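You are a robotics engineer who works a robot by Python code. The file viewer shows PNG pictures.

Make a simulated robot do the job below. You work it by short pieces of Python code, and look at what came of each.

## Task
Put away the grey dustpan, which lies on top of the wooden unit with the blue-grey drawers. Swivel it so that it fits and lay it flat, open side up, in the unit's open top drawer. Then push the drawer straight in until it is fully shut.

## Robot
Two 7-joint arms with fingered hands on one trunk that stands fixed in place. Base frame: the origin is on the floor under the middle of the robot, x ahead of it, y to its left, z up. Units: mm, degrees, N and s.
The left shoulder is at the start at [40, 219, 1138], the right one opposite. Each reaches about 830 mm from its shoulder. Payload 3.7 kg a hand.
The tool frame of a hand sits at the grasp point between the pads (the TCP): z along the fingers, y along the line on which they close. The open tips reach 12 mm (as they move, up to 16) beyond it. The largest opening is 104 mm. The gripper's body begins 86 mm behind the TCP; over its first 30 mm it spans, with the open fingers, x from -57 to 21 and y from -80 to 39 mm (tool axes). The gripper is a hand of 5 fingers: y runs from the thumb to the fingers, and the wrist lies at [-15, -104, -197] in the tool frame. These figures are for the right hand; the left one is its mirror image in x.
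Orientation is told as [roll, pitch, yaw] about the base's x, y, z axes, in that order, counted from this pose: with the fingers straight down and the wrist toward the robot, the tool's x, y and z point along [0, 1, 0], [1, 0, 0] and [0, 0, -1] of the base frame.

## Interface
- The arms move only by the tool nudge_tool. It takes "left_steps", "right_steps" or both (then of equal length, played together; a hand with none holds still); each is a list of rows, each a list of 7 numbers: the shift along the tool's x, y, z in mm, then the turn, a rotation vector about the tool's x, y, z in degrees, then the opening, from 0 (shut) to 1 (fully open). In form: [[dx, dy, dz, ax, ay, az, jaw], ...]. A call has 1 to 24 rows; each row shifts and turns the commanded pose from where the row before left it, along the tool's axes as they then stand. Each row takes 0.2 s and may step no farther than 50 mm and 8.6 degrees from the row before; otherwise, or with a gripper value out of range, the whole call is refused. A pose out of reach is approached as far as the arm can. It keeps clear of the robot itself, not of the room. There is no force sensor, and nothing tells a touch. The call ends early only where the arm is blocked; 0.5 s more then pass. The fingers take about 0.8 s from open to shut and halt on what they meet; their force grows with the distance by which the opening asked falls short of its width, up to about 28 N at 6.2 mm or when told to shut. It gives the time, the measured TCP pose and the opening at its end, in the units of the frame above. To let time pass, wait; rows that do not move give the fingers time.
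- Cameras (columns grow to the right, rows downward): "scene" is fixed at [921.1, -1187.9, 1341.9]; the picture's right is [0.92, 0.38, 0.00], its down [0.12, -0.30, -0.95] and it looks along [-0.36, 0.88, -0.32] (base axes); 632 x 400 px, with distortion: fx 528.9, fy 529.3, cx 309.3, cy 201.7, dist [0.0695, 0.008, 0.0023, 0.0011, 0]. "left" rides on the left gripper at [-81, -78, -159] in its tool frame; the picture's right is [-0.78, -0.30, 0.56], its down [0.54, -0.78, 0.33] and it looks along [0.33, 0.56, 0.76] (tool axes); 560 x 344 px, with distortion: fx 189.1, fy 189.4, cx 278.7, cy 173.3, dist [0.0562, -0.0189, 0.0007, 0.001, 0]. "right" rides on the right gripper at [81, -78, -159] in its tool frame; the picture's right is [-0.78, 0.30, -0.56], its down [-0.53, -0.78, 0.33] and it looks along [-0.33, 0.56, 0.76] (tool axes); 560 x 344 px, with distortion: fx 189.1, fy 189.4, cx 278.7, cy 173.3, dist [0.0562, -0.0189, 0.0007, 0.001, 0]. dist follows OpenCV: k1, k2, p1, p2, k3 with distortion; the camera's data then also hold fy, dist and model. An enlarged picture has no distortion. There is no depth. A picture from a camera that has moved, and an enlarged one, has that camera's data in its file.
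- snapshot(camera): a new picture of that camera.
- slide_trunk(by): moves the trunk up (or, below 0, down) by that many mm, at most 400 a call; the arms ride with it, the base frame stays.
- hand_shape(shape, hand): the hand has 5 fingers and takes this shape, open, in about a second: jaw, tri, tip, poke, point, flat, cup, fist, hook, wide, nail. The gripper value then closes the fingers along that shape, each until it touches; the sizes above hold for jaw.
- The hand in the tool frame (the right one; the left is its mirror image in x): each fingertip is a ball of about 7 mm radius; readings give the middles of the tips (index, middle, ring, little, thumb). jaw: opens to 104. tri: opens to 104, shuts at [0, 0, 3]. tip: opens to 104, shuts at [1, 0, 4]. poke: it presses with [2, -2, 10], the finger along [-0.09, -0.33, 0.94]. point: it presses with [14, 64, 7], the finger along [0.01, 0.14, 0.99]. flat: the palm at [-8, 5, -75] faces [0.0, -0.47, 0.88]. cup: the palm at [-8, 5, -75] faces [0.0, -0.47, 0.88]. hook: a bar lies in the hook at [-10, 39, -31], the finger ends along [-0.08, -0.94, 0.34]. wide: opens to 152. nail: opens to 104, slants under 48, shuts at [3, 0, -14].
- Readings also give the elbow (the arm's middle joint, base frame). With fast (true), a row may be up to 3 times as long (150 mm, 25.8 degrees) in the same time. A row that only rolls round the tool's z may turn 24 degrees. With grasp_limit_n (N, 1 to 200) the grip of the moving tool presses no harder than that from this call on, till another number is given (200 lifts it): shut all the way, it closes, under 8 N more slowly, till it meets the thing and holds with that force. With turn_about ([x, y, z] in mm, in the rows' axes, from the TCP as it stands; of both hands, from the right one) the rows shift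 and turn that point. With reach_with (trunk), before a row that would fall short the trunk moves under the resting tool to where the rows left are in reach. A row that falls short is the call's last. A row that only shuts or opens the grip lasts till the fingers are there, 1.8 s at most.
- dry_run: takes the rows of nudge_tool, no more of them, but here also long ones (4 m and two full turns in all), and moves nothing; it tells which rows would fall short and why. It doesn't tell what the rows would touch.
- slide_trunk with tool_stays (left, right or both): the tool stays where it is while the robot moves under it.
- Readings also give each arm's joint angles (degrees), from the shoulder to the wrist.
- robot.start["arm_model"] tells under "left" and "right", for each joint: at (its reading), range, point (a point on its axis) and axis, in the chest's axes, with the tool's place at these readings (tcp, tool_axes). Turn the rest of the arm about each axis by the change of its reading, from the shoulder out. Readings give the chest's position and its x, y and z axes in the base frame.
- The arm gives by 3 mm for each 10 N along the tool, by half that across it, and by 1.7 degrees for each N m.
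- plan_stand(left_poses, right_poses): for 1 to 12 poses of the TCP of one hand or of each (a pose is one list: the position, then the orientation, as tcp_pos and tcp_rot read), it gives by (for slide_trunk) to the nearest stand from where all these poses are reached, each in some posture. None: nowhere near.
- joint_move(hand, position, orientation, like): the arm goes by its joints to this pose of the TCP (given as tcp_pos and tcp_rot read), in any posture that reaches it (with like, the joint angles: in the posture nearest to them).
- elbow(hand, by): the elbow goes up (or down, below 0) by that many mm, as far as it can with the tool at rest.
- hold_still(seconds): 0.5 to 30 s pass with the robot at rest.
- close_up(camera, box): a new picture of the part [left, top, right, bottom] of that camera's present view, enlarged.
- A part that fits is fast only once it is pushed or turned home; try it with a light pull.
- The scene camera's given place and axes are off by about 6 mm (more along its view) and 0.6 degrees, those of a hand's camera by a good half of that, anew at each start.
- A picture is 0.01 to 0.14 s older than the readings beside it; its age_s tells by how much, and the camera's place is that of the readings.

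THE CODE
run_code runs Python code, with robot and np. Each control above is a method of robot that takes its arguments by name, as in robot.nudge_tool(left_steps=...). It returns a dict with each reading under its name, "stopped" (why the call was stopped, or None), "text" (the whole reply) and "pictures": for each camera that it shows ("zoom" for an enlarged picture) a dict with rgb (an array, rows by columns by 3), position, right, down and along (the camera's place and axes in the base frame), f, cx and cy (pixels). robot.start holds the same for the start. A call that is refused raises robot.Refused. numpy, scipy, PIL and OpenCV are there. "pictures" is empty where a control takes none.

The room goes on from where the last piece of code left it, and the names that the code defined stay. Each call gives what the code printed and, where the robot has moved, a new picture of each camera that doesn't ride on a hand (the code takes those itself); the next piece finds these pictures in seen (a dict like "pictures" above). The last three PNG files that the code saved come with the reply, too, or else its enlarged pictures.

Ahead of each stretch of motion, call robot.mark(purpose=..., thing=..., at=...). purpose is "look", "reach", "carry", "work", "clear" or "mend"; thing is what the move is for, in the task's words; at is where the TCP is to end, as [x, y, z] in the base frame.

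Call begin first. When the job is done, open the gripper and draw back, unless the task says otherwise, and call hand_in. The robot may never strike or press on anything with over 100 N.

Request:
begin()

```text
The code runs in /workdir/runs/start0.
t: 0.0
left_tcp_pos: [550.8, 213.7, 1123.2]
left_tcp_rot: [0.0, 0.1, 0.2]
left_opening: 103.6
left_shape: jaw
left_fingertips: [[-6.3, 58.2, 3.2], [11.6, 59.2, 3.8], [27.6, 59.8, 0.3], [43.1, 56.6, -19.1], [-0.1, -59.2, 2.0]]
left_joint angles: [94.2, 42.4, -60.5, 94.7, 66.7, -97.4, 44.6]
left_elbow: [283.6, 419.1, 1166.7]
right_tcp_pos: [534.2, -250.1, 1086.5]
right_tcp_rot: [0.0, 0.0, 0.0]
right_opening: 104.0
right_shape: jaw
right_fingertips: [[6.7, 57.3, 2.7], [-11.2, 58.9, 3.4], [-27.7, 58.2, -0.6], [-43.5, 56.9, -19.0], [-0.4, -59.5, 1.7]]
right_joint angles: [95.1, 52.8, -68.8, 101.7, -109.3, 88.9, -134.5]
right_elbow: [242.5, -460.0, 1165.3]
trunk travel left (down, up): [-375.0, 96.0]
chest position: [2.5, -1.0, 1136.8]
chest axes: [[1.0, 0.0002, -0.0024], [-0.0002, 1.0, 0.0002], [0.0024, -0.0002, 1.0]]
at 0 s; pictures: scene
```

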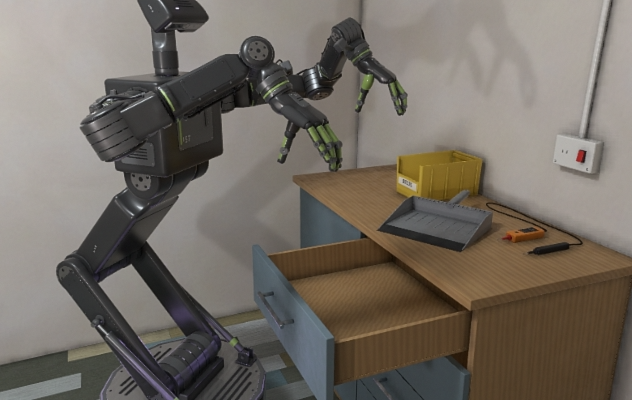

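```python
import numpy as np, cv2
from PIL import Image
print(robot.start.keys())
print(robot.start['text'])
P={}
for c in ['scene','left','right']:
    r=robot.snapshot(camera=c)
    P[c]=r['pictures'][c]
    print(c,{k:v for k,v in P[c].items() if k!='rgb'})
Image.fromarray(P['left']['rgb']).resize((1120,688),Image.LANCZOS).save('l.png')
Image.fromarray(P['right']['rgb']).resize((1120,688),Image.LANCZOS).save('r.png')
Image.fromarray(P['scene']['rgb']).resize((1264,800),Image.LANCZOS).save('s.png')
```

```text
dict_keys(['stopped', 'text', 't', 'left_tcp_pos', 'left_tcp_rot', 'left_opening', 'left_shape', 'left_fingertips', 'left_joint angles', 'left_elbow', 'right_tcp_pos', 'right_tcp_rot', 'right_opening', 'right_shape', 'right_fingertips', 'right_joint angles', 'right_elbow', 'trunk travel left (down, up)', 'chest position', 'chest axes', 'pictures', 'arm_model'])
t: 0.0
left_tcp_pos: [550.8, 213.7, 1123.2]
left_tcp_rot: [0.0, 0.1, 0.2]
left_opening: 103.6
left_shape: jaw
left_fingertips: [[-6.3, 58.2, 3.2], [11.6, 59.2, 3.8], [27.6, 59.8, 0.3], [43.1, 56.6, -19.1], [-0.1, -59.2, 2.0]]
left_joint angles: [94.2, 42.4, -60.5, 94.7, 66.7, -97.4, 44.6]
left_elbow: [283.6, 419.1, 1166.7]
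right_tcp_pos: [534.2, -250.1, 1086.5]
right_tcp_rot: [0.0, 0.0, 0.0]
right_opening: 104.0
right_shape: jaw
right_fingertips: [[6.7, 57.3, 2.7], [-11.2, 58.9, 3.4], [-27.7, 58.2, -0.6], [-43.5, 56.9, -19.0], [-0.4, -59.5, 1.7]]
right_joint angles: [95.1, 52.8, -68.8, 101.7, -109.3, 88.9, -134.5]
right_elbow: [242.5, -460.0, 1165.3]
trunk travel left (down, up): [-375.0, 96.0]
chest position: [2.5, -1.0, 1136.8]
chest axes: [[1.0, 0.0002, -0.0024], [-0.0002, 1.0, 0.0002], [0.0024, -0.0002, 1.0]]
scene {'position': array([  921.1, -1187.9,  1341.9]), 'right': array([0.9248, 0.3804, 0.    ]), 'down': array([ 0.1227, -0.2983, -0.9466]), 'along': array([-0.3601,  0.8754, -0.3225]), 'f': 528.9, 'cx': 309.3, 'cy': 201.7, 'fy': 529.3, 'dist': array([0.0695, 0.008 , 0.0023, 0.0011, 0.    ]), 'model': 'radial', 'age_s': 0.068}
left {'position': array([ 471.9,  133.5, 1283.1]), 'right': array([-0.2978, -0.7759, -0.5562]), 'down': array([-0.7783,  0.5347, -0.3292]), 'along': array([ 0.5529,  0.3348, -0.7631]), 'f': 189.1, 'cx': 278.7, 'cy': 173.3, 'fy': 189.4, 'dist': array([ 0.0562, -0.0189,  0.0007,  0.001 ,  0.    ]), 'model': 'radial', 'age_s': 0.032}
right {'position': array([ 455.6, -167.6, 1243.8]), 'right': array([ 0.2952, -0.7775,  0.5553]), 'down': array([-0.7781, -0.5329, -0.3325]), 'along': array([ 0.5545, -0.3339, -0.7623]), 'f': 189.1, 'cx': 278.7, 'cy': 173.3, 'fy': 189.4, 'dist': array([ 0.0562, -0.0189,  0.0007,  0.001 ,  0.    ]), 'model': 'radial', 'age_s': 0.018}
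at 4 s; pictures: l.png, r.png, s.png
```

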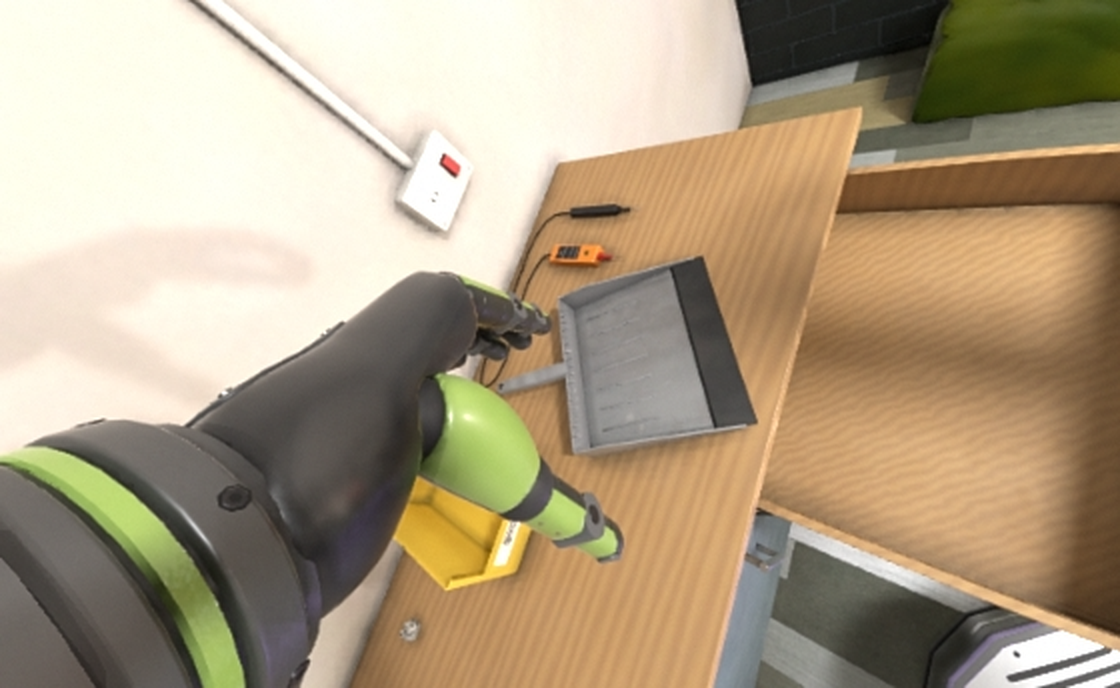

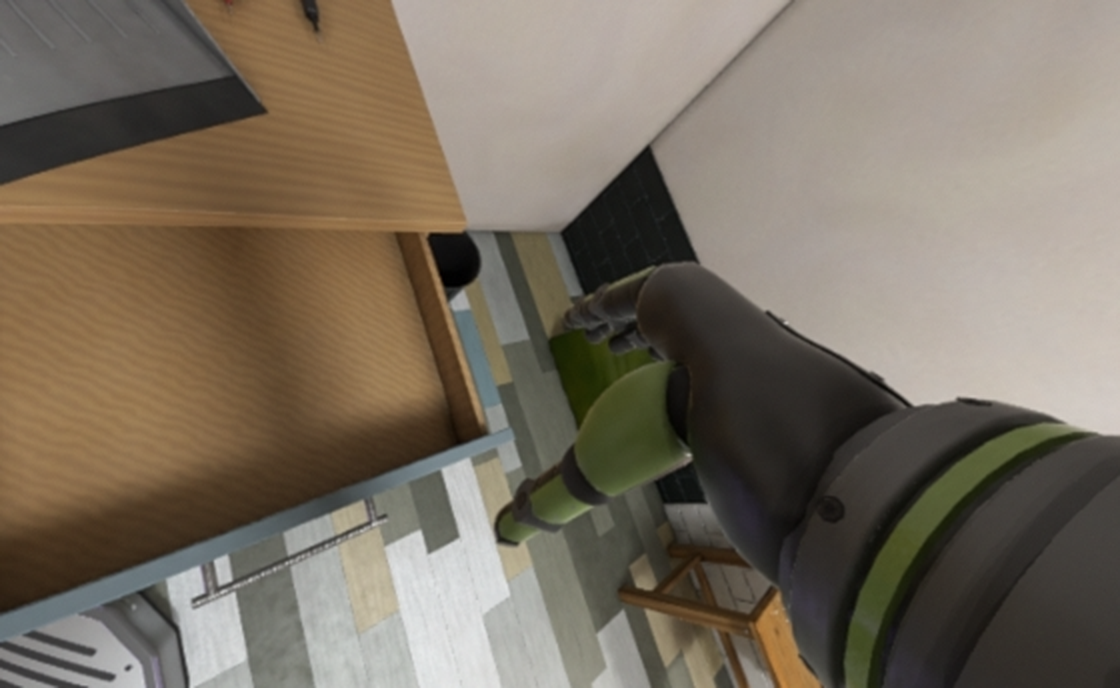

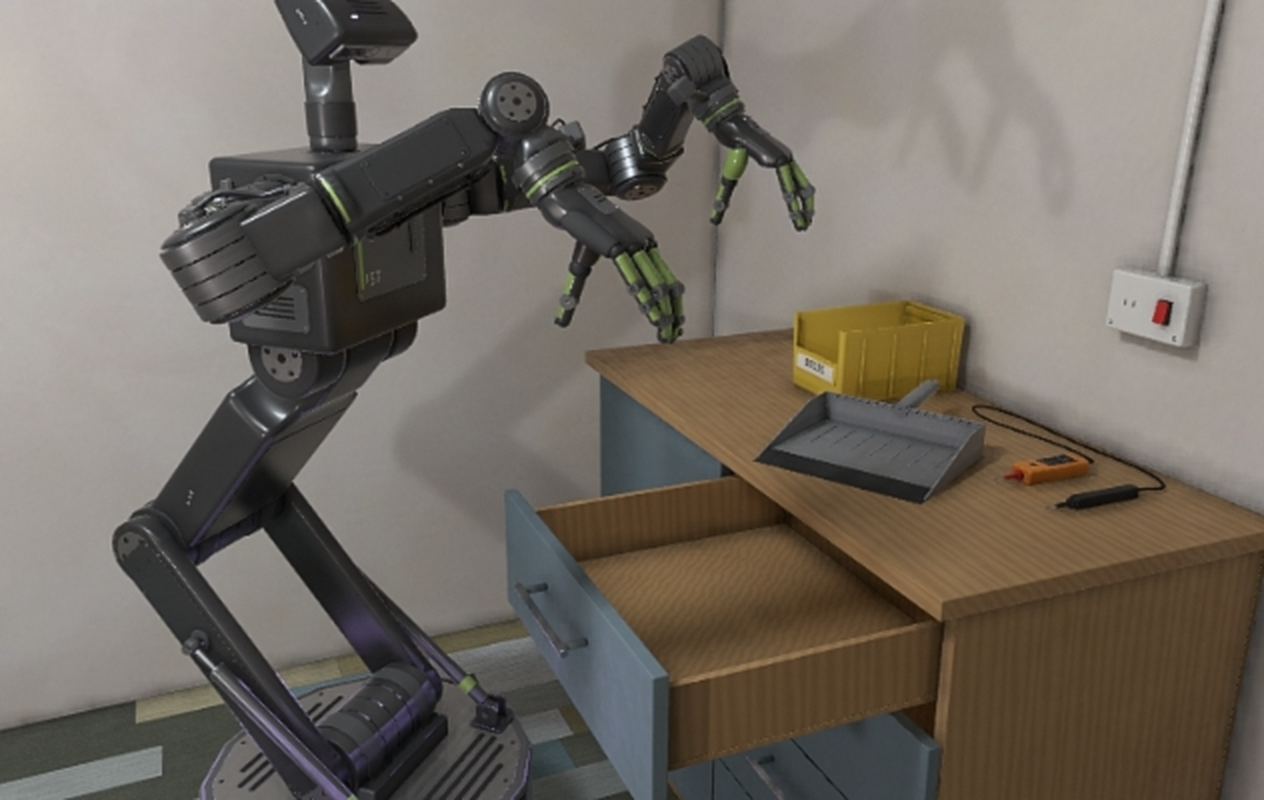

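```python
Z={}
def zoom(name,cam,box):
    r=robot.close_up(camera=cam,box=box)
    p=r['pictures']['zoom']; Z[name]=p
    Image.fromarray(p['rgb']).save(name+'.png')
    print(name,p['rgb'].shape,{k:v for k,v in p.items() if k!='rgb'})
    return p
zoom('s_pan','scene',[365,175,515,270])
zoom('l_pan','left',[235,115,405,240])
zoom('s_dr','scene',[235,220,495,400])
print(robot.start['arm_model'])
```

```text
s_pan (396, 632, 3) {'position': array([  921.1, -1187.9,  1341.9]), 'right': array([0.9248, 0.3804, 0.    ]), 'down': array([ 0.1227, -0.2983, -0.9466]), 'along': array([-0.3601,  0.8754, -0.3225]), 'f': 2210.7, 'cx': -225.1, 'cy': 111.2, 'age_s': 0.108}
l_pan (344, 560, 3) {'position': array([ 471.9,  133.5, 1283.1]), 'right': array([-0.2977, -0.7759, -0.5562]), 'down': array([-0.7783,  0.5347, -0.3293]), 'along': array([ 0.5529,  0.3348, -0.7631]), 'f': 524.8, 'cx': 169.1, 'cy': 160.4, 'age_s': 0.018}
s_dr (396, 632, 3) {'position': array([  921.1, -1187.9,  1341.9]), 'right': array([0.9248, 0.3804, 0.    ]), 'down': array([ 0.1227, -0.2983, -0.9466]), 'along': array([-0.3601,  0.8754, -0.3225]), 'f': 1178.7, 'cx': 193.6, 'cy': -40.2, 'age_s': 0.087}
{'left': {'at': [94.2, 42.37, -60.48, 94.69, 66.75, -97.38, 44.62], 'range': [[-66.0, 170.0], [-23.0, 147.0], [-147.0, 147.0], [2.0, 144.0], [-164.0, 164.0], [-115.0, 115.0], [-172.0, 172.0]], 'point': [[37.3, 150.9, 0.6], [37.3, 219.4, 0.6], [107.4, 283.5, 5.9], [281.9, 420.3, 29.0], [343.0, 367.5, 80.6], [439.6, 229.0, 186.0], [472.8, 229.0, 142.2]], 'axis': [[0.0, -1.0, 0.0002], [-0.0756, 0.0002, 0.9971], [-0.7367, -0.674, -0.0557], [0.3969, -0.3642, -0.8425], [-0.4854, 0.6958, -0.5294], [-0.5591, -0.7126, -0.4239], [-0.6042, 0.0, 0.7968]], 'slides': [False, False, False, False, False, False, False], 'tcp': [544.7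, 213.9, -10.9], 'tool_axes': [[-0.0009, 1.0, -0.0007], [1.0, 0.0009, 0.003], [0.003, -0.0007, -1.0]]}, 'right': {'at': [95.12, 52.84, -68.81, 101.74, -109.32, 88.86, -134.45], 'range': [[-66.0, 170.0], [-23.0, 147.0], [-147.0, 147.0], [2.0, 144.0], [-164.0, 164.0], [-115.0, 115.0], [-172.0, 172.0]], 'point': [[37.3, -150.4, 0.7], [37.3, -218.9, 0.7], [94.5, -294.7, 6.0], [242.2, -460.4, 26.9], [310.2, -406.8, 68.0], [423.6, -264.8, 149.1], [456.9, -264.8, 105.3]], 'axis': [[0.0, -1.0, 0.0002], [0.0917, -0.0002, -0.9958], [0.6015, -0.7969, 0.0556], [-0.3724, -0.2182, 0.9021], [0.5695, 0.7137, 0.4077], [-0.5683, 0.7003, -0.432], [0.6051, -0.0001, -0.7961]], 'slides': [False, False, False, False, False, False, False], 'tcp': [528.9, -249.8, -47.7], 'tool_axes': [[0.0, 1.0, -0.0001], [1.0, 0.0, 0.0041], [0.0041, -0.0001, -1.0]]}}
at 8 s; pictures: s_pan.png, l_pan.png, s_dr.png
```

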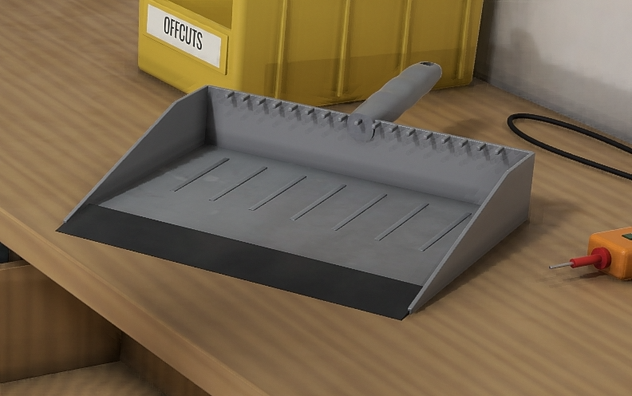

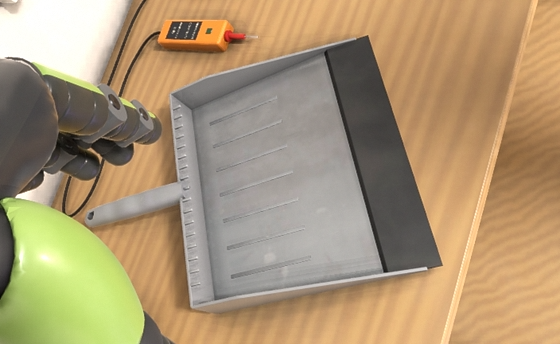

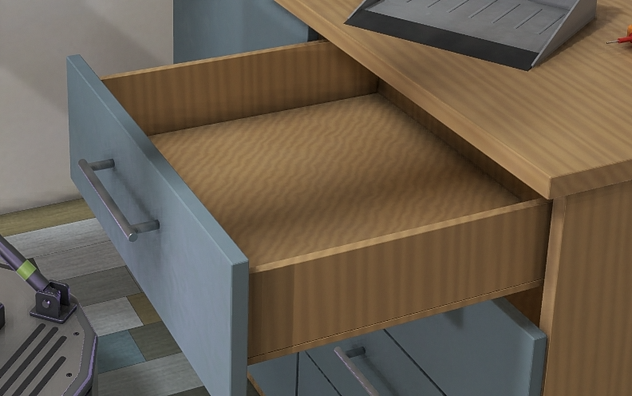

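```python
def ray(p,u,v):
    if 'dist' in p:
        K=np.array([[p['f'],0,p['cx']],[0,p.get('fy',p['f']),p['cy']],[0,0,1]])
        x,y=cv2.undistortPointsIter(np.array([[[u,v]]],float),K,np.array(p['dist']),None,None,(3,100,1e-9))[0,0] if hasattr(cv2,'undistortPointsIter') else cv2.undistortPoints(np.array([[[u,v]]],float),K,np.array(p['dist']))[0,0]
    else:
        x=(u-p['cx'])/p['f']; y=(v-p['cy'])/p['f']
    d=x*np.array(p['right'])+y*np.array(p['down'])+np.array(p['along'])
    return np.array(p['position'],float), d/np.linalg.norm(d)
def proj(p,X):
    X=np.atleast_2d(np.array(X,float))-p['position']
    c=np.stack([X@p['right'],X@p['down'],X@p['along']],1)
    x=c[:,0]/c[:,2]; y=c[:,1]/c[:,2]
    if 'dist' in p:
        k1,k2,p1,p2,k3=p['dist']; r2=x*x+y*y
        f=1+k1*r2+k2*r2**2+k3*r2**3
        x,y=x*f+2*p1*x*y+p2*(r2+2*x*x), y*f+p1*(r2+2*y*y)+2*p2*x*y
    return np.stack([p['f']*x+p['cx'],p.get('fy',p['f'])*y+p['cy']],1)
def tri(*obs):
    A=np.zeros((3,3));b=np.zeros(3);R=[]
    for p,u,v in obs:
        o,d=ray(p,u,v);M=np.eye(3)-np.outer(d,d);A+=M;b+=M@o;R.append((o,M))
    X=np.linalg.solve(A,b)
    return X.round(1),[round(float(np.linalg.norm(M@(X-o))),1) for o,M in R]
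def onz(p,u,v,z):
    o,d=ray(p,u,v); return (o+d*(z-o[2])/d[2]).round(1)
s=Z['s_pan'];l=Z['l_pan']
print('lipL',tri((s,55,231),(l,442,266)))
print('lipR',tri((s,403,320),(l,368,35),(P['right'],267/2,112/2)))
print('backL top',tri((s,208,86),(l,191,307)))
print('backR top',tri((s,534,153),(l,170,94)))
print('hole',tri((s,427,64),(l,91,216)))
print('top corner FR',tri((P['scene'],944/2,606/2),(P['left'],862/2,107/2),(P['right'],466/2,222/2)))
print('drawer front R top',tri((Z['s_dr'],240,262),(P['right'],512/2,433/2)))
print('handle R end',tri((Z['s_dr'],133,237),(P['right'],386/2,519/2)))
print('handle L end',tri((Z['s_dr'],82,163),(P['right'],194/2,603/2)))
```

```text
lipL (array([575.4, 149.7, 791.8]), [2.6, 2.6])
lipR (array([811.7,  85.4, 798.6]), [7.1, 1.3, 7.6])
backL top (array([631.7, 360.4, 837.9]), [3.9, 3.9])
backR top (array([864.5, 293.9, 841.1]), [4.4, 4.4])
hole (array([777.3, 436.1, 851.4]), [4.5, 4.5])
top corner FR (array([ 864.6, -156.7,  795.6]), [7.6, 1.7, 9.1])
drawer front R top (array([ 629.7, -359.6,  769.4]), [5.8, 5.8])
handle R end (array([ 486.1, -273.9,  709.2]), [5.0, 5.0])
handle L end (array([ 369.3, -156. ,  706.6]), [6.0, 6.0])
at 8 s; pictures: none, as the robot has not moved
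```

```python
zoom('r_a','right',[0,0,260,160])
zoom('r_b','right',[60,170,280,320])
zoom('l_a','left',[360,40,560,170])
```

```text
r_a (344, 560, 3) {'position': array([ 455.6, -167.6, 1243.8]), 'right': array([ 0.2952, -0.7775,  0.5553]), 'down': array([-0.7781, -0.5329, -0.3325]), 'along': array([ 0.5545, -0.334 , -0.7623]), 'f': 400.3, 'cx': 598.2, 'cy': 371.1, 'age_s': 0.031}
r_b (344, 560, 3) {'position': array([ 455.6, -167.6, 1243.8]), 'right': array([ 0.2952, -0.7775,  0.5553]), 'down': array([-0.7781, -0.5329, -0.3325]), 'along': array([ 0.5545, -0.3339, -0.7623]), 'f': 445.5, 'cx': 526.7, 'cy': 7.8, 'age_s': 0.047}
l_a (344, 560, 3) {'position': array([ 471.9,  133.5, 1283.1]), 'right': array([-0.2977, -0.7759, -0.5562]), 'down': array([-0.7783,  0.5347, -0.3292]), 'along': array([ 0.5529,  0.3348, -0.7631]), 'f': 509.7, 'cx': -197.4, 'cy': 352.3, 'age_s': 0.033}
at 12 s; pictures: r_a.png, r_b.png, l_a.png
```

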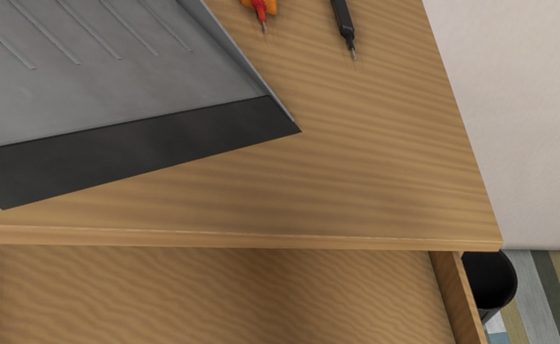

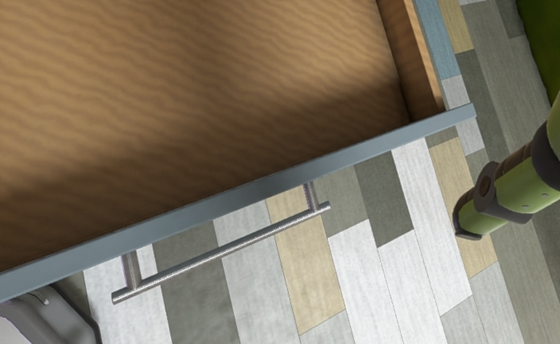

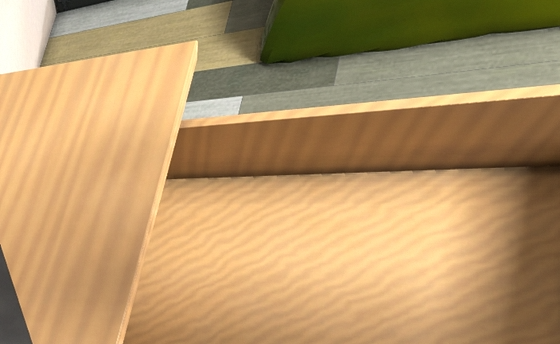

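```python
zoom('l_b','left',[360,220,560,344])
zoom('s_hand','scene',[260,70,420,180])
zoom('s_top','scene',[440,190,632,330])
```

```text
l_b (344, 560, 3) {'position': array([ 471.9,  133.5, 1283.1]), 'right': array([-0.2977, -0.7759, -0.5562]), 'down': array([-0.7783,  0.5347, -0.3292]), 'along': array([ 0.5529,  0.3348, -0.7631]), 'f': 520.7, 'cx': -213.0, 'cy': -123.2, 'age_s': 0.018}
s_hand (396, 632, 3) {'position': array([  921.1, -1187.9,  1341.9]), 'right': array([0.9248, 0.3804, 0.    ]), 'down': array([ 0.1227, -0.2983, -0.9466]), 'along': array([-0.3601,  0.8754, -0.3225]), 'f': 1909.6, 'cx': 205.9, 'cy': 473.8, 'age_s': 0.057}
s_top (396, 632, 3) {'position': array([  921.1, -1187.9,  1341.9]), 'right': array([0.9248, 0.3804, 0.    ]), 'down': array([ 0.1227, -0.2983, -0.9466]), 'along': array([-0.3601,  0.8754, -0.3225]), 'f': 1510.3, 'cx': -280.9, 'cy': 33.6, 'age_s': 0.093}
at 12 s; pictures: l_b.png, s_hand.png, s_top.png
```

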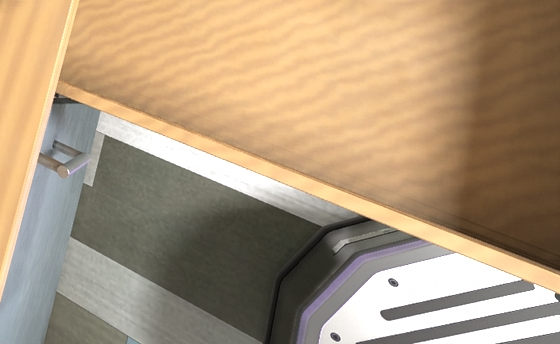

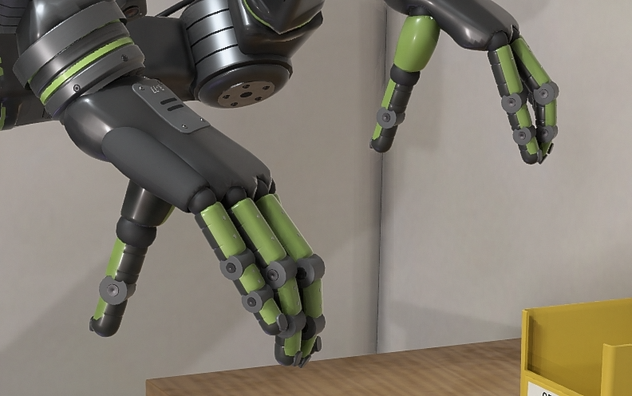

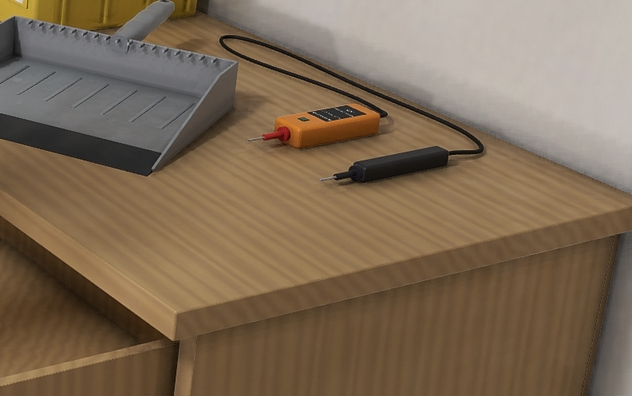

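```python
from scipy.optimize import least_squares
from scipy.spatial.transform import Rotation as Rot
def Rtool(rpy):
    R0=np.array([[0,1,0],[1,0,0],[0,0,-1.]]).T
    return Rot.from_euler('xyz',rpy,degrees=True).as_matrix()@R0
def adj(p,e):
    q=dict(p); R=Rot.from_rotvec(np.radians(e[3:6])).as_matrix()
    q['position']=np.array(p['position'])+e[:3]
    for k in ['right','down','along']: q[k]=R@np.array(p[k])
    return q
V=dict(Z); V.update(P)
cam=lambda n:{'s':'scene','l':'left','r':'right'}[n[0]]
init=dict(cx=864,cy=-157,zt=795,th=45, zs=760,zf=660,aR=20,aL=480,bF=-300,zF=769,aFR=0,aFL=500,tF=18,tw=10,bH=-350,zH=708,aH0=170,aH1=340,W=1100,D=480,tt=25)
free={'lipL':[575,150,795],'lipR':[811,85,795],'bL':[631,360,840],'bR':[864,294,840],'hole':[777,436,851],'pr':[880,200,805],'pb':[900,100,805],'rubL':[590,180,800],'rubR':[820,120,800]}
names=list(init)
def unpack(x):
    m=dict(zip(names,x[:len(names)])); k=len(names)
    F={n:x[k+3*i:k+3*i+3] for i,n in enumerate(free)}; k+=3*len(free)
    E={c:x[k+6*i:k+6*i+6] for i,c in enumerate(['scene','left','right'])}
    return m,F,E
def U(m,a,b,z):
    t=np.radians(m['th']); return np.array([m['cx']+b*np.cos(t)-a*np.sin(t),m['cy']+b*np.sin(t)+a*np.cos(t),z])
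def resid(x,verbose=False):
    m,F,E=unpack(x); out=[]
    C={n:adj(V[n],E[cam(n)]) for n in V}
    def pt(n,X,u,v,sg=1.0):
        r=(proj(C[n],X)[0]-[u,v])/sg; out.extend(r)
        if verbose: print(n,(u,v),(r*sg).round(1))
    def ln(n,A,B,u,v,sg=1.0):
        o,d=ray(C[n],u,v); N=np.cross(A-o,B-o); N/=np.linalg.norm(N); r=N@d*V[n]['f']/sg; out.append(r)
        if verbose: print(n,'line',(u,v),round(r*sg,1))
    u=lambda a,b,z:U(m,a,b,z); zt=m['zt']
    pt('s_pan',F['lipL'],55,231,1.5);pt('l_pan',F['lipL'],442,266);pt('r_a',F['lipR'],301,131)
    pt('s_pan',F['lipR'],403,320,1.5);pt('l_pan',F['lipR'],368,35)
    pt('s_pan',F['bL'],208,86,1.5);pt('l_pan',F['bL'],191,307,1.5)
    pt('s_pan',F['bR'],534,153,1.5);pt('l_pan',F['bR'],170,94,1.5)
    pt('s_pan',F['hole'],427,64,1.5);pt('l_pan',F['hole'],91,216)
    pt('s_pan',F['pr'],550,268,1.5);pt('l_pan',F['pr'],257,37);pt('r_a',F['pr'],265,33)
    pt('s_top',F['pb'],321,180,1.5);pt('r_a',F['pb'],355,60)
    pt('s_pan',F['rubR'],423,286,2);pt('l_pan',F['rubR'],325,53,1.5);pt('r_a',F['rubR'],270,96,1.5)
    pt('s_pan',F['rubL'],84,204,2);pt('l_pan',F['rubL'],385,272,1.5)
    out.append((F['lipL'][2]-zt-1)/1);out.append((F['lipR'][2]-zt-1)/1);out.append((F['bL'][2]-F['bR'][2])/.5)
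    pt('s_top',u(0,0,zt),176,313,1.5);pt('l_a',u(0,0,zt),194,41,1.5);pt('r_a',u(0,0,zt),502,241,1.5)
    pt('s_top',u(0,0,zt-m['tt']),176,340,1.5)
    pt('scene',u(m['W'],0,zt),293,176)
    pt('left',u(0,m['D'],zt),279,81.5)
    e0,e1=u(0,0,zt),u(500,0,zt)
    ln('r_a',e0,e1,0,226,1.5);ln('l_a',e0,e1,116,340,1.5);ln('l_b',e0,e1,71,0,2);ln('left',e0,e1,355,344,1)
    e1=u(0,400,zt)
    ln('r_a',e0,e1,422,0);ln('l_a',e0,e1,0,73);ln('s_top',e0,e1,630,207,1.5)
    # drawer front panel
    pt('s_dr',u(m['aFR'],m['bF']-m['tF'],m['zF']),232,264,1.5);pt('s_dr',u(m['aFR'],m['bF'],m['zF']),248,260,1.5)
    pt('s_dr',u(m['aFL'],m['bF']-m['tF'],m['zF']),67,56,1.5);pt('s_dr',u(m['aFL'],m['bF'],m['zF']),79,54,1.5)
    pt('r_b',u(m['aFR'],m['bF'],m['zF']),472,102,1.5);pt('r_b',u(m['aFR'],m['bF']-m['tF'],m['zF']),477,115,1.5)
    ln('r_b',u(0,m['bF'],m['zF']),u(400,m['bF'],m['zF']),0,273,1.5)
    ln('r_b',u(0,m['bF']-m['tF'],m['zF']),u(400,m['bF']-m['tF'],m['zF']),0,303,1.5)
    # handle
    pt('s_dr',u(m['aH0'],m['bH'],m['zH']),133,237,1.5);pt('r_b',u(m['aH0'],m['bH'],m['zH']),330,205,1.5)
    pt('s_dr',u(m['aH1'],m['bH'],m['zH']),82,163,2);pt('r_b',u(m['aH1'],m['bH'],m['zH']),112,298,1.5)
    # right side wall: inner top edge aR, outer aR-tw
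    L=lambda a,z:(u(a,-300,z),u(a,0,z))
    ln('l_a',*L(m['aR'],m['zs']),182,128);ln('l_a',*L(m['aR'],m['zs']),558,95)
    ln('l_a',*L(m['aR']-m['tw'],m['zs']),184,121);ln('l_a',*L(m['aR']-m['tw'],m['zs']),558,85)
    ln('s_dr',*L(m['aR']-m['tw'],m['zs']),250,274);ln('s_dr',*L(m['aR']-m['tw'],m['zs']),548,202)
    ln('s_dr',*L(m['aR'],m['zs']),250,267,1.5)
    ln('l_a',*L(m['aR'],m['zf']),170,179);ln('l_a',*L(m['aR'],m['zf']),558,165)
    ln('r_a',*L(m['aR'],m['zf']),428,252,1.5);ln('r_b',*L(m['aR'],m['zf']),410,118,1.5);ln('r_b',*L(m['aR'],m['zs']),438,110,1.5)
    # left wall
    ln('s_dr',*L(m['aL'],m['zf']),150,135);ln('s_dr',*L(m['aL'],m['zf']),378,93)
    ln('s_dr',*L(m['aL'],m['zs']),103,80);ln('s_dr',*L(m['aL'],m['zs']),325,42)
    ln('l_b',*L(m['aL']+m['tw'],m['zs']),58,93);ln('l_b',*L(m['aL']+m['tw'],m['zs']),558,292)
    ln('l_b',*L(m['aL'],m['zs']),62,81);ln('l_b',*L(m['aL'],m['zs']),558,275)
    # thumbs
    S=robot.start
    for h,uv in [('right',(104,324)),('left',(380,142))]:
        X=np.array(S[h+'_tcp_pos'])+Rtool(S[h+'_tcp_rot'])@np.array(S[h+'_fingertips'][4]); pt('s_hand',X,*uv,2.5)
    X=np.array(S['right_tcp_pos'])+Rtool(S['right_tcp_rot'])@np.array(S['right_fingertips'][4]); pt('r_b',X,470,223,6)
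    for c in E:
        sp,sr=(6,.6) if c=='scene' else (3.3,.35)
        out.extend(E[c][:3]/sp);out.extend(E[c][3:]/sr)
    return np.array(out)
x0=np.r_[list(init.values()),np.ravel(list(free.values())),np.zeros(18)].astype(float)
sol=least_squares(resid,x0,loss='soft_l1',x_scale='jac')
m,F,E=unpack(sol.x); resid(sol.x,True)
sd=np.sqrt(np.diag(np.linalg.inv(sol.jac.T@sol.jac)))
print({k:(round(v,1),round(s_,1)) for (k,v),s_ in zip(m.items(),sd)});print({k:v.round(1) for k,v in F.items()});print({k:v.round(2) for k,v in E.items()})
```

```text
s_pan (55, 231) [-0.3 -0.2]
l_pan (442, 266) [-0.1 -0.1]
r_a (301, 131) [0.3 0.4]
s_pan (403, 320) [-0.7  0.1]
l_pan (368, 35) [-1.  -0.1]
s_pan (208, 86) [-0.  -0.1]
l_pan (191, 307) [ 0.  -0.1]
s_pan (534, 153) [-0.1  0.2]
l_pan (170, 94) [-0.2 -0.1]
s_pan (427, 64) [-0.3  0.2]
l_pan (91, 216) [-0.2 -0.1]
s_pan (550, 268) [ 0.3 -0.2]
l_pan (257, 37) [0.3 0.2]
r_a (265, 33) [-0.  0.]
s_top (321, 180) [-0.3  0.4]
r_a (355, 60) [ 0.1 -0.3]
s_pan (423, 286) [0.7 0.6]
l_pan (325, 53) [ 1.3 -1.2]
r_a (270, 96) [-3.2 -0.2]
s_pan (84, 204) [ 6.  -0.5]
l_pan (385, 272) [1.2 1.1]
s_top (176, 313) [ 1.5 -0.2]
l_a (194, 41) [ 0.4 -0.1]
r_a (502, 241) [1.3 0.2]
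s_top (176, 340) [-1.4 -0.1]
scene (293, 176) [ 0.  -0.1]
left (279, 81.5) [-0.  -0.1]
r_a line (0, 226) -0.3
l_a line (116, 340) -0.1
l_b line (71, 0) 0.2
left line (355, 344) -0.9
r_a line (422, 0) 0.2
l_a line (0, 73) 0.8
s_top line (630, 207) -0.2
s_dr (232, 264) [-0.1 -0.2]
s_dr (248, 260) [ 0.8 -0.2]
s_dr (67, 56) [-0.5  0.2]
s_dr (79, 54) [0.  0.2]
r_b (472, 102) [0.4 0.4]
r_b (477, 115) [-0.2  0.6]
r_b line (0, 273) 0.5
r_b line (0, 303) -1.4
s_dr (133, 237) [0.3 0.3]
r_b (330, 205) [-0.3 -0.2]
s_dr (82, 163) [ 0.2 -0.7]
r_b (112, 298) [0.3 0.5]
l_a line (182, 128) -0.1
l_a line (558, 95) 0.4
l_a line (184, 121) -0.7
l_a line (558, 85) 0.1
s_dr line (250, 274) -0.1
s_dr line (548, 202) 0.1
s_dr line (250, 267) -0.5
l_a line (170, 179) -0.0
l_a line (558, 165) 0.3
r_a line (428, 252) 0.4
r_b line (410, 118) -0.5
r_b line (438, 110) 0.6
s_dr line (150, 135) -0.4
s_dr line (378, 93) 0.6
s_dr line (103, 80) 0.5
s_dr line (325, 42) -0.3
l_b line (58, 93) -0.2
l_b line (558, 292) -0.1
l_b line (62, 81) 1.1
l_b line (558, 275) -0.7
s_hand (104, 324) [-2.9 -0.5]
s_hand (380, 142) [0.1 0.3]
r_b (470, 223) [ 4.2 -2.6]
{'cx': (np.float64(860.1), np.float64(2.4)), 'cy': (np.float64(-155.7), np.float64(3.3)), 'zt': (np.float64(801.0), np.float64(2.5)), 'th': (np.float64(44.9), np.float64(0.2)), 'zs': (np.float64(744.1), np.float64(2.6)), 'zf': (np.float64(656.0), np.float64(3.3)), 'aR': (np.float64(52.6), np.float64(1.4)), 'aL': (np.float64(493.1), np.float64(2.9)), 'bF': (np.float64(-301.3), np.float64(2.2)), 'zF': (np.float64(774.4), np.float64(2.6)), 'aFR': (np.float64(21.7), np.float64(1.9)), 'aFL': (np.float64(511.6), np.float64(5.0)), 'tF': (np.float64(16.1), np.float64(1.3)), 'tw': (np.float64(9.4), np.float64(1.0)), 'bH': (np.float64(-350.0), np.float64(2.4)), 'zH': (np.float64(716.1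), np.float64(3.1)), 'aH0': (np.float64(183.2), np.float64(2.2)), 'aH1': (np.float64(350.0), np.float64(2.6)), 'W': (np.float64(1028.8), np.float64(11.0)), 'D': (np.float64(491.7), np.float64(6.3)), 'tt': (np.float64(22.3), np.float64(1.5))}
{'lipL': array([575.7, 148.1, 801.8]), 'lipR': array([808.6,  84.8, 802.1]), 'bL': array([632.2, 354.8, 848.3]), 'bR': array([864.1, 290.8, 848.3]), 'hole': array([777.3, 431. , 860. ]), 'pr': array([885.9, 178.3, 812.4]), 'pb': array([949.4, 114.7, 809.6]), 'rubL': array([588.9, 188.6, 808.8]), 'rubR': array([815.6, 126.2, 808.8])}
{'scene': array([ 0.84, -0.93,  1.38,  0.3 ,  0.14, -0.11]), 'left': array([-0.14, -2.38, -0.16,  0.06,  0.01, -0.14]), 'right': array([-3.34, -1.79,  2.55,  0.02,  0.67,  0.07])}
at 12 s; pictures: none, as the robot has not moved
```

```python
def toU(X):
    t=np.radians(m['th']); d=np.array(X[:2])-[m['cx'],m['cy']]
    return np.array([-d[0]*np.sin(t)+d[1]*np.cos(t), d[0]*np.cos(t)+d[1]*np.sin(t), X[2]]).round(1)
A=lambda n:adj(Z[n] if n in Z else P[n],E[cam(n)])
print('drawer back floor corner',toU(onz(A('s_dr'),378,93,m['zf'])))
zoom('s_h','scene',[425,180,495,224])
zoom('l_h','left',[238,165,303,205])
zoom('l_bin','left',[180,220,300,310])
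```

```text
drawer back floor corner [491.4 117.1 656. ]
s_h (396, 632, 3) {'position': array([  921.1, -1187.9,  1341.9]), 'right': array([0.9248, 0.3804, 0.    ]), 'down': array([ 0.1227, -0.2983, -0.9466]), 'along': array([-0.3601,  0.8754, -0.3225]), 'f': 4784.4, 'cx': -1037.2, 'cy': 195.6, 'age_s': 0.093}
l_h (344, 560, 3) {'position': array([ 471.9,  133.5, 1283.1]), 'right': array([-0.2978, -0.7759, -0.5562]), 'down': array([-0.7783,  0.5347, -0.3292]), 'along': array([ 0.5529,  0.3348, -0.7631]), 'f': 1628.9, 'cx': 350.2, 'cy': 71.2, 'age_s': 0.04}
l_bin (344, 560, 3) {'position': array([ 471.9,  133.5, 1283.1]), 'right': array([-0.2978, -0.7759, -0.5562]), 'down': array([-0.7783,  0.5347, -0.3292]), 'along': array([ 0.5529,  0.3348, -0.7631]), 'f': 744.7, 'cx': 429.6, 'cy': -180.6, 'age_s': 0.017}
at 16 s; pictures: s_h.png, l_h.png, l_bin.png
```

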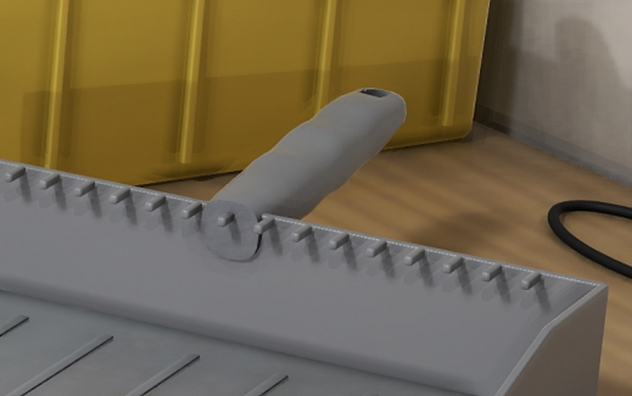

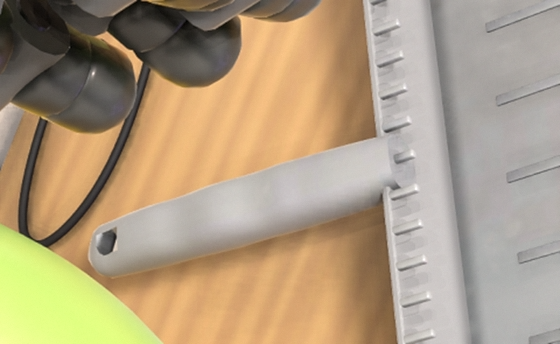

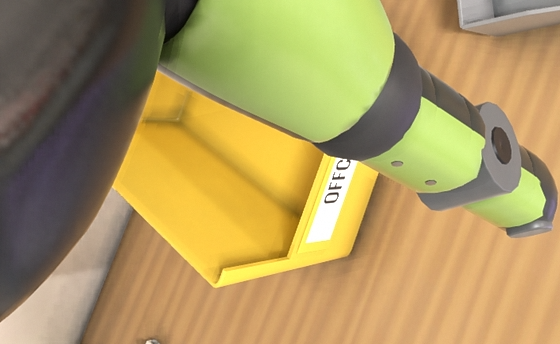

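```python
print('root centre',tri((A('s_h'),231,231),(A('l_h'),396,165)))
print('hole',tri((A('s_h'),375,92),(A('l_h'),106,240)))
print('tip',tri((A('s_h'),392,105),(A('l_h'),89,252)))
for u,v in [(386,138),(384,203),(200,189),(215,250)]: print(onz(A('l_h'),u,v,842))
print('bin base near corners',onz(A('s_pan'),228,103,801),onz(A('s_pan'),473,85,801),onz(A('s_pan'),139,68,801),onz(A('s_h'),470,137,801),onz(A('l_bin'),350,257,801))
print('bin top', tri((A('s_hand'),523,310),(A('l_bin'),217,287)))
# arm model
AM=robot.start['arm_model']
def fk(h,q):
    M=AM[h]; R=np.eye(3);t=np.zeros(3);pts=[]
    for i in range(7):
        ax=np.array(M['axis'][i]);ax/=np.linalg.norm(ax);p=np.array(M['point'][i])
        pts.append(R@p+t)
        Ri=Rot.from_rotvec(ax*np.radians(q[i]-M['at'][i])).as_matrix()
        t=t+R@(p-Ri@p);R=R@Ri
    return R@np.array(M['tcp'])+t,R@np.array(M['tool_axes']).T,np.array(pts)
def rpy(R):
    R0=np.array([[0,1,0],[1,0,0],[0,0,-1.]]).T
    return Rot.from_matrix(R@R0.T).as_euler('xyz',degrees=True).round(1)
for lean in [0,10,15,20,25,30]:
    g=[757,357,843,0,-lean,-15.2]; pl=list(U(m,350,-150,698))+[0,-lean,44.9]
    up=[757,357,900,0,-lean,-15.2]
    print(lean,Rtool(g[3:])[:,2].round(2),robot.plan_stand(left_poses=[g])['text'],'|',robot.plan_stand(left_poses=[pl])['text'],'|',robot.plan_stand(left_poses=[g,up,pl])['text'])
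```

```text
root centre (array([747.6, 320.5, 842.4]), [0.6, 0.6])
hole (array([777.9, 430.2, 861.2]), [0.1, 0.1])
tip (array([782.9, 444.1, 853.4]), [0.6, 0.6])
[759.8 320.8 842. ]
[738.5 330.2 842. ]
[786.6 397.7 842. ]
[760.7 399.1 842. ]
bin base near corners [628. 465. 801.] [800.7 585.2 801. ] [542. 529. 801.] [799.2 587.1 801. ] [541.1 525.  801. ]
bin top (array([538.7, 525.8, 924.7]), [0.0, 0.0])
0 [ 0.  0. -1.] by: None | by: -200.0 | by: None
10 [ 0.17 -0.05 -0.98] by: None | by: -200.0 | by: None
15 [ 0.25 -0.07 -0.97] by: None | by: -200.0 | by: None
20 [ 0.33 -0.09 -0.94] by: None | by: -200.0 | by: None
25 [ 0.41 -0.11 -0.91] by: None | by: -200.0 | by: None
30 [ 0.48 -0.13 -0.87] by: -100.0 | by: -300.0 | by: -200.0
at 20 s; pictures: scene
```

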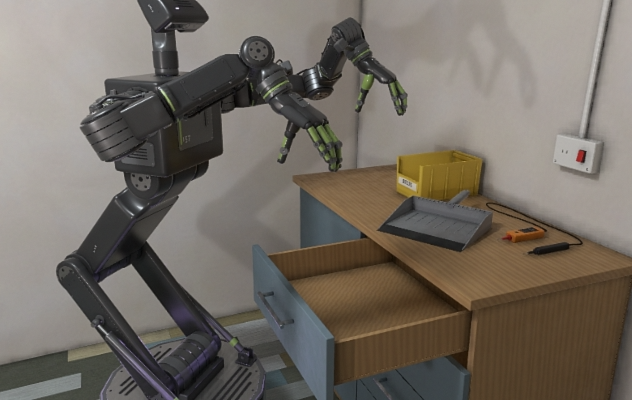

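```python
H0=np.array([747.6,320.5,842.4]); hd=np.array([782.9,444.1,853.4])-H0; hd/=np.linalg.norm(hd)
panyaw=74.6
def Rgrip(yaw,lam,phi):
    R=Rtool([0,-lam,yaw])
    return R@Rot.from_euler('y',phi,degrees=True).as_matrix()
def ik_all(h,pos,R,dz,n=25):
    chest=np.array([2.5,-1.0,1136.8+dz]); Rc=np.array(robot.start['chest axes']).T
    p=Rc.T@(np.array(pos)-chest); Rr=Rc.T@R
    lo,hi=np.array(AM[h]['range']).T; out=[]
    for q3 in np.linspace(-140,20,n):
        def f(x):
            q=np.r_[x[:2],q3,x[2:]]; t,Rt,_=fk(h,q)
            return np.r_[t-p,200*Rot.from_matrix(Rt@Rr.T).as_rotvec()]
        q0=np.array(AM[h]['at']); x0=np.r_[q0[:2],q0[3:]]
        if out: x0=np.r_[out[-1][0][:2],out[-1][0][3:]]
        s=least_squares(f,x0,max_nfev=40)
        if s.cost<.5:
            q=np.r_[s.x[:2],q3,s.x[2:]]; out.append((q,min((q-lo).min(),(hi-q).min()),Rc@fk(h,q)[2][3]+chest))
    return out
for lam,phi in [(15,15),(20,15),(15,20)]:
    Rg=Rgrip(panyaw-90,lam,phi); pg=H0+30*hd+6*Rg[:,2]
    Rp=Rgrip(44.9,lam,phi); pp=U(m,350,-148,696)
    print(lam,phi,'wrist',(pg+Rg@[15,-104,-197]).round(),(pp+Rp@[15,-104,-197]).round(),robot.plan_stand(left_poses=[list(pg)+list(rpy(Rg)),list(pp)+list(rpy(Rp))])['text'])
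    for dz in [-150,-200,-250]:
        for nm,p_,R_ in [('g',pg,Rg),('p',pp,Rp)]:
            o=ik_all('left',p_,R_,dz,9)
            print(' ',dz,nm,[(int(q[2]),int(mg)) for q,mg,e in o])
            if o:
                q,mg,e=max(o,key=lambda a:a[1]); print('      ',q.round(),e.round())
```

```text
15 15 wrist [ 603.  355. 1000.] [ 427. -144.  857.] by: -100.0
  -150 g [(-140, 7), (-120, 27), (-100, 42), (-80, 42), (-60, 42), (-40, 42), (-20, 42), (0, 37), (20, 29)]
       [  95.   35. -100.   45.   85.  -35.   -2.] [ 310.  384. 1008.]
  -150 p [(-140, -3), (-120, 5), (-100, -1), (-80, -7), (-60, -7), (-40, -3), (-20, -14), (0, -26), (20, -36)]
       [  90.  -18. -120.   61.   69. -105.  120.] [337. 106. 979.]
  -200 g [(-140, 7), (-120, 27), (-100, 41), (-80, 41), (-60, 41), (-40, 41), (-20, 41), (0, 37), (20, 30)]
       [ 100.   34. -100.   43.   89.  -40.   -6.] [310. 379. 981.]
  -200 p [(-140, -3), (-120, 6), (-100, -3), (-80, -12), (-60, -13), (-40, -5), (-20, -16), (0, -29), (20, -39)]
       [  99.  -17. -120.   65.   76. -105.  119.] [336. 109. 972.]
  -250 g [(-140, 7), (-120, 27), (-100, 36), (-80, 36), (-60, 36), (-40, 36), (-20, 36), (0, 36), (20, 30)]
       [ 105.   31. -100.   38.   93.  -45.  -10.] [313. 367. 955.]
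  -250 p [(-140, -3), (-120, 6), (-100, -5), (-80, -15), (-60, -17), (-40, -10), (-20, -16), (0, -30), (20, -40)]
       [ 107.  -17. -120.   67.   83. -105.  117.] [329. 110. 964.]
20 15 wrist [590. 359. 986.] [ 418. -154.  843.] by: -200.0
  -150 g [(-140, 7), (-120, 27), (-100, 47), (-80, 49), (-60, 49), (-40, 49), (-20, 47), (0, 38), (20, 29)]
       [ 86.  39. -80.  51.  67. -36.   2.] [300. 401. 971.]
  -150 p [(-140, -4), (-120, 3), (-100, -3), (-80, -8), (-60, -6), (-40, -4), (-20, -15), (0, -27), (20, -36)]
       [  88.  -19. -120.   59.   64. -108.  121.] [333.  98. 967.]
  -200 g [(-140, 7), (-120, 27), (-100, 47), (-80, 48), (-60, 48), (-40, 48), (-20, 47), (0, 38), (20, 29)]
       [ 91.  38. -80.  50.  70. -41.  -1.] [302. 398. 945.]
  -200 p [(-140, -4), (-120, 4), (-100, -6), (-80, -13), (-60, -12), (-40, -4), (-20, -17), (0, -30), (20, -40)]
       [  97.  -19. -120.   64.   72. -109.  121.] [334. 101. 961.]
  -250 g [(-140, 7), (-120, 27), (-100, 44), (-80, 44), (-60, 44), (-40, 44), (-20, 44), (0, 38), (20, 30)]
       [ 104.   36. -100.   47.   88.  -39.   -3.] [300. 390. 949.]
  -250 p [(-140, -5), (-120, 4), (-100, -8), (-80, -17), (-60, -17), (-40, -7), (-20, -18), (0, -32), (20, -42)]
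       [ 105.  -18. -120.   66.   78. -109.  119.] [328. 102. 954.]
15 20 wrist [599. 339. 996.] [ 440. -155.  853.] by: -200.0
  -150 g [(-140, 7), (-120, 27), (-100, 46), (-80, 46), (-60, 46), (-40, 46), (-20, 44), (0, 36), (20, 27)]
       [  95.   35. -100.   49.   73.  -36.    6.] [ 309.  386. 1007.]
  -150 p [(-140, -4), (-120, 2), (-100, -1), (-80, -7), (-60, -7), (-40, -4), (-20, -14), (0, -24), (20, -32)]
       [  88.  -20. -120.   53.   69. -107.  113.] [330.  91. 968.]
  -200 g [(-140, 7), (-120, 27), (-100, 45), (-80, 45), (-60, 45), (-40, 45), (-20, 44), (0, 36), (20, 27)]
       [ 100.   34. -100.   47.   78.  -40.    2.] [309. 382. 981.]
  -200 p [(-140, -4), (-120, 3), (-100, -4), (-80, -12), (-60, -13), (-40, -6), (-20, -15), (0, -26), (20, -35)]
       [  96.  -20. -120.   58.   76. -108.  113.] [332.  95. 960.]
  -250 g [(-140, 7), (-120, 27), (-100, 40), (-80, 40), (-60, 40), (-40, 40), (-20, 40), (0, 35), (20, 28)]
       [ 105.   32. -100.   43.   83.  -44.   -3.] [310. 371. 954.]
  -250 p [(-140, -4), (-120, 3), (-100, -6), (-80, -15), (-60, -18), (-40, -11), (-20, -16), (0, -28), (20, -37)]
       [ 104.  -19. -120.   60.   82. -109.  111.] [327.  97. 950.]
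at 27 s; pictures: scene
```

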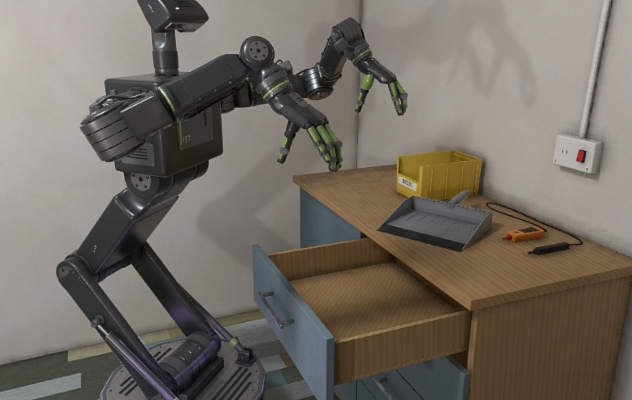

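```python
def ik_scan(h,pos,R,dz,q3s,qseed):
    chest=np.array([2.5,-1.0,1136.8+dz]); Rc=np.array(robot.start['chest axes']).T
    p=Rc.T@(np.array(pos)-chest); Rr=Rc.T@R
    lo,hi=np.array(AM[h]['range']).T; out=[]; x0=np.r_[qseed[:2],qseed[3:]].astype(float)
    for q3 in q3s:
        def f(x):
            q=np.r_[x[:2],q3,x[2:]]; t,Rt,_=fk(h,q)
            return np.r_[t-p,200*Rot.from_matrix(Rt@Rr.T).as_rotvec()]
        s=least_squares(f,x0,max_nfev=30,method='lm') if False else least_squares(f,x0,max_nfev=30)
        if s.cost<.5:
            x0=s.x;q=np.r_[s.x[:2],q3,s.x[2:]]; out.append((q,min((q-lo).min(),(hi-q).min()),Rc@fk(h,q)[2][3]+chest))
    return out
qp=np.array([90,-18,-120,61,69,-105,120.]); qg=np.array([95,35,-100,45,85,-35,-2.])
for lam,phi in [(12,12),(15,8),(18,5),(20,8),(22,0)]:
    Rg=Rgrip(panyaw-90,lam,phi); pg=H0+30*hd+6*Rg[:,2]
    Rp=Rgrip(43,lam,phi); pp=U(m,368,-145,696)
    print(lam,phi,'wrist',(pg+Rg@[15,-104,-197]).round(),(pp+Rp@[15,-104,-197]).round())
    for dz in [-100,-150]:
        o=ik_scan('left',pp,Rp,dz,[-130,-120,-110,-100,-80,-60,-40],qp)
        g=ik_scan('left',pg,Rg,dz,[-90],qg)
        q,mg,e=max(o,key=lambda a:a[1])
        print('  ',dz,'grasp q4',g[0][0][3].round() if g else None,[(int(q[2]),int(mg)) for q,mg,e in o],q.round())
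```

```text
12 12 wrist [ 613.  363. 1009.] [ 411. -114.  866.]
   -100 grasp q4 37.0 [(-130, 6), (-120, 11), (-110, 8), (-100, 3), (-80, -3), (-60, -2), (-40, 1)] [  86.  -12. -120.   68.   64. -100.  126.]
   -150 grasp q4 37.0 [(-130, 7), (-120, 11), (-110, 6), (-100, 0), (-80, -8), (-60, -9), (-40, 0)] [  94.  -11. -120.   73.   71. -101.  126.]
15 8 wrist [ 608.  378. 1003.] [ 395. -110.  860.]
   -100 grasp q4 37.0 [(-130, 7), (-120, 12), (-110, 7), (-100, 2), (-80, -3), (-60, -1), (-40, 1)] [  85.  -11. -120.   73.   59. -101.  131.]
   -150 grasp q4 38.0 [(-130, 7), (-120, 12), (-110, 5), (-100, 0), (-80, -8), (-60, -7), (-40, 1)] [  94.  -10. -120.   78.   66. -101.  131.]
18 5 wrist [603. 390. 995.] [ 382. -108.  852.]
   -100 grasp q4 38.0 [(-130, 8), (-120, 12), (-110, 5), (-100, 0), (-80, -3), (-60, 0), (-40, 1)] [  84.  -10. -120.   75.   55. -103.  135.]
   -150 grasp q4 39.0 [(-130, 7), (-120, 11), (-110, 4), (-100, -2), (-80, -8), (-60, -5), (-40, 0)] [  93.  -10. -120.   80.   62. -103.  135.]
20 8 wrist [595. 381. 989.] [ 385. -119.  846.]
   -100 grasp q4 44.0 [(-130, 6), (-120, 9), (-110, 3), (-100, 0), (-80, -4), (-60, 0), (-40, 0)] [  83.  -12. -120.   71.   54. -105.  132.]
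   -150 grasp q4 45.0 [(-130, 6), (-120, 9), (-110, 1), (-100, -4), (-80, -10), (-60, -6), (-40, 0)] [  91.  -12. -120.   77.   62. -106.  132.]
22 0 wrist [598. 408. 983.] [ 363. -102.  840.]
   -100 grasp q4 37.0 [(-130, 8), (-120, 9), (-110, 3), (-100, 0), (-80, -2), (-60, 4), (-40, 2)] [  82.   -9. -120.   79.   47. -105.  139.]
   -150 grasp q4 38.0 [(-130, 8), (-120, 9), (-110, 1), (-100, -3), (-80, -8), (-60, -2), (-40, 1)] [  91.   -9. -120.   85.   55. -105.  140.]
at 27 s; pictures: none, as the robot has not moved
```

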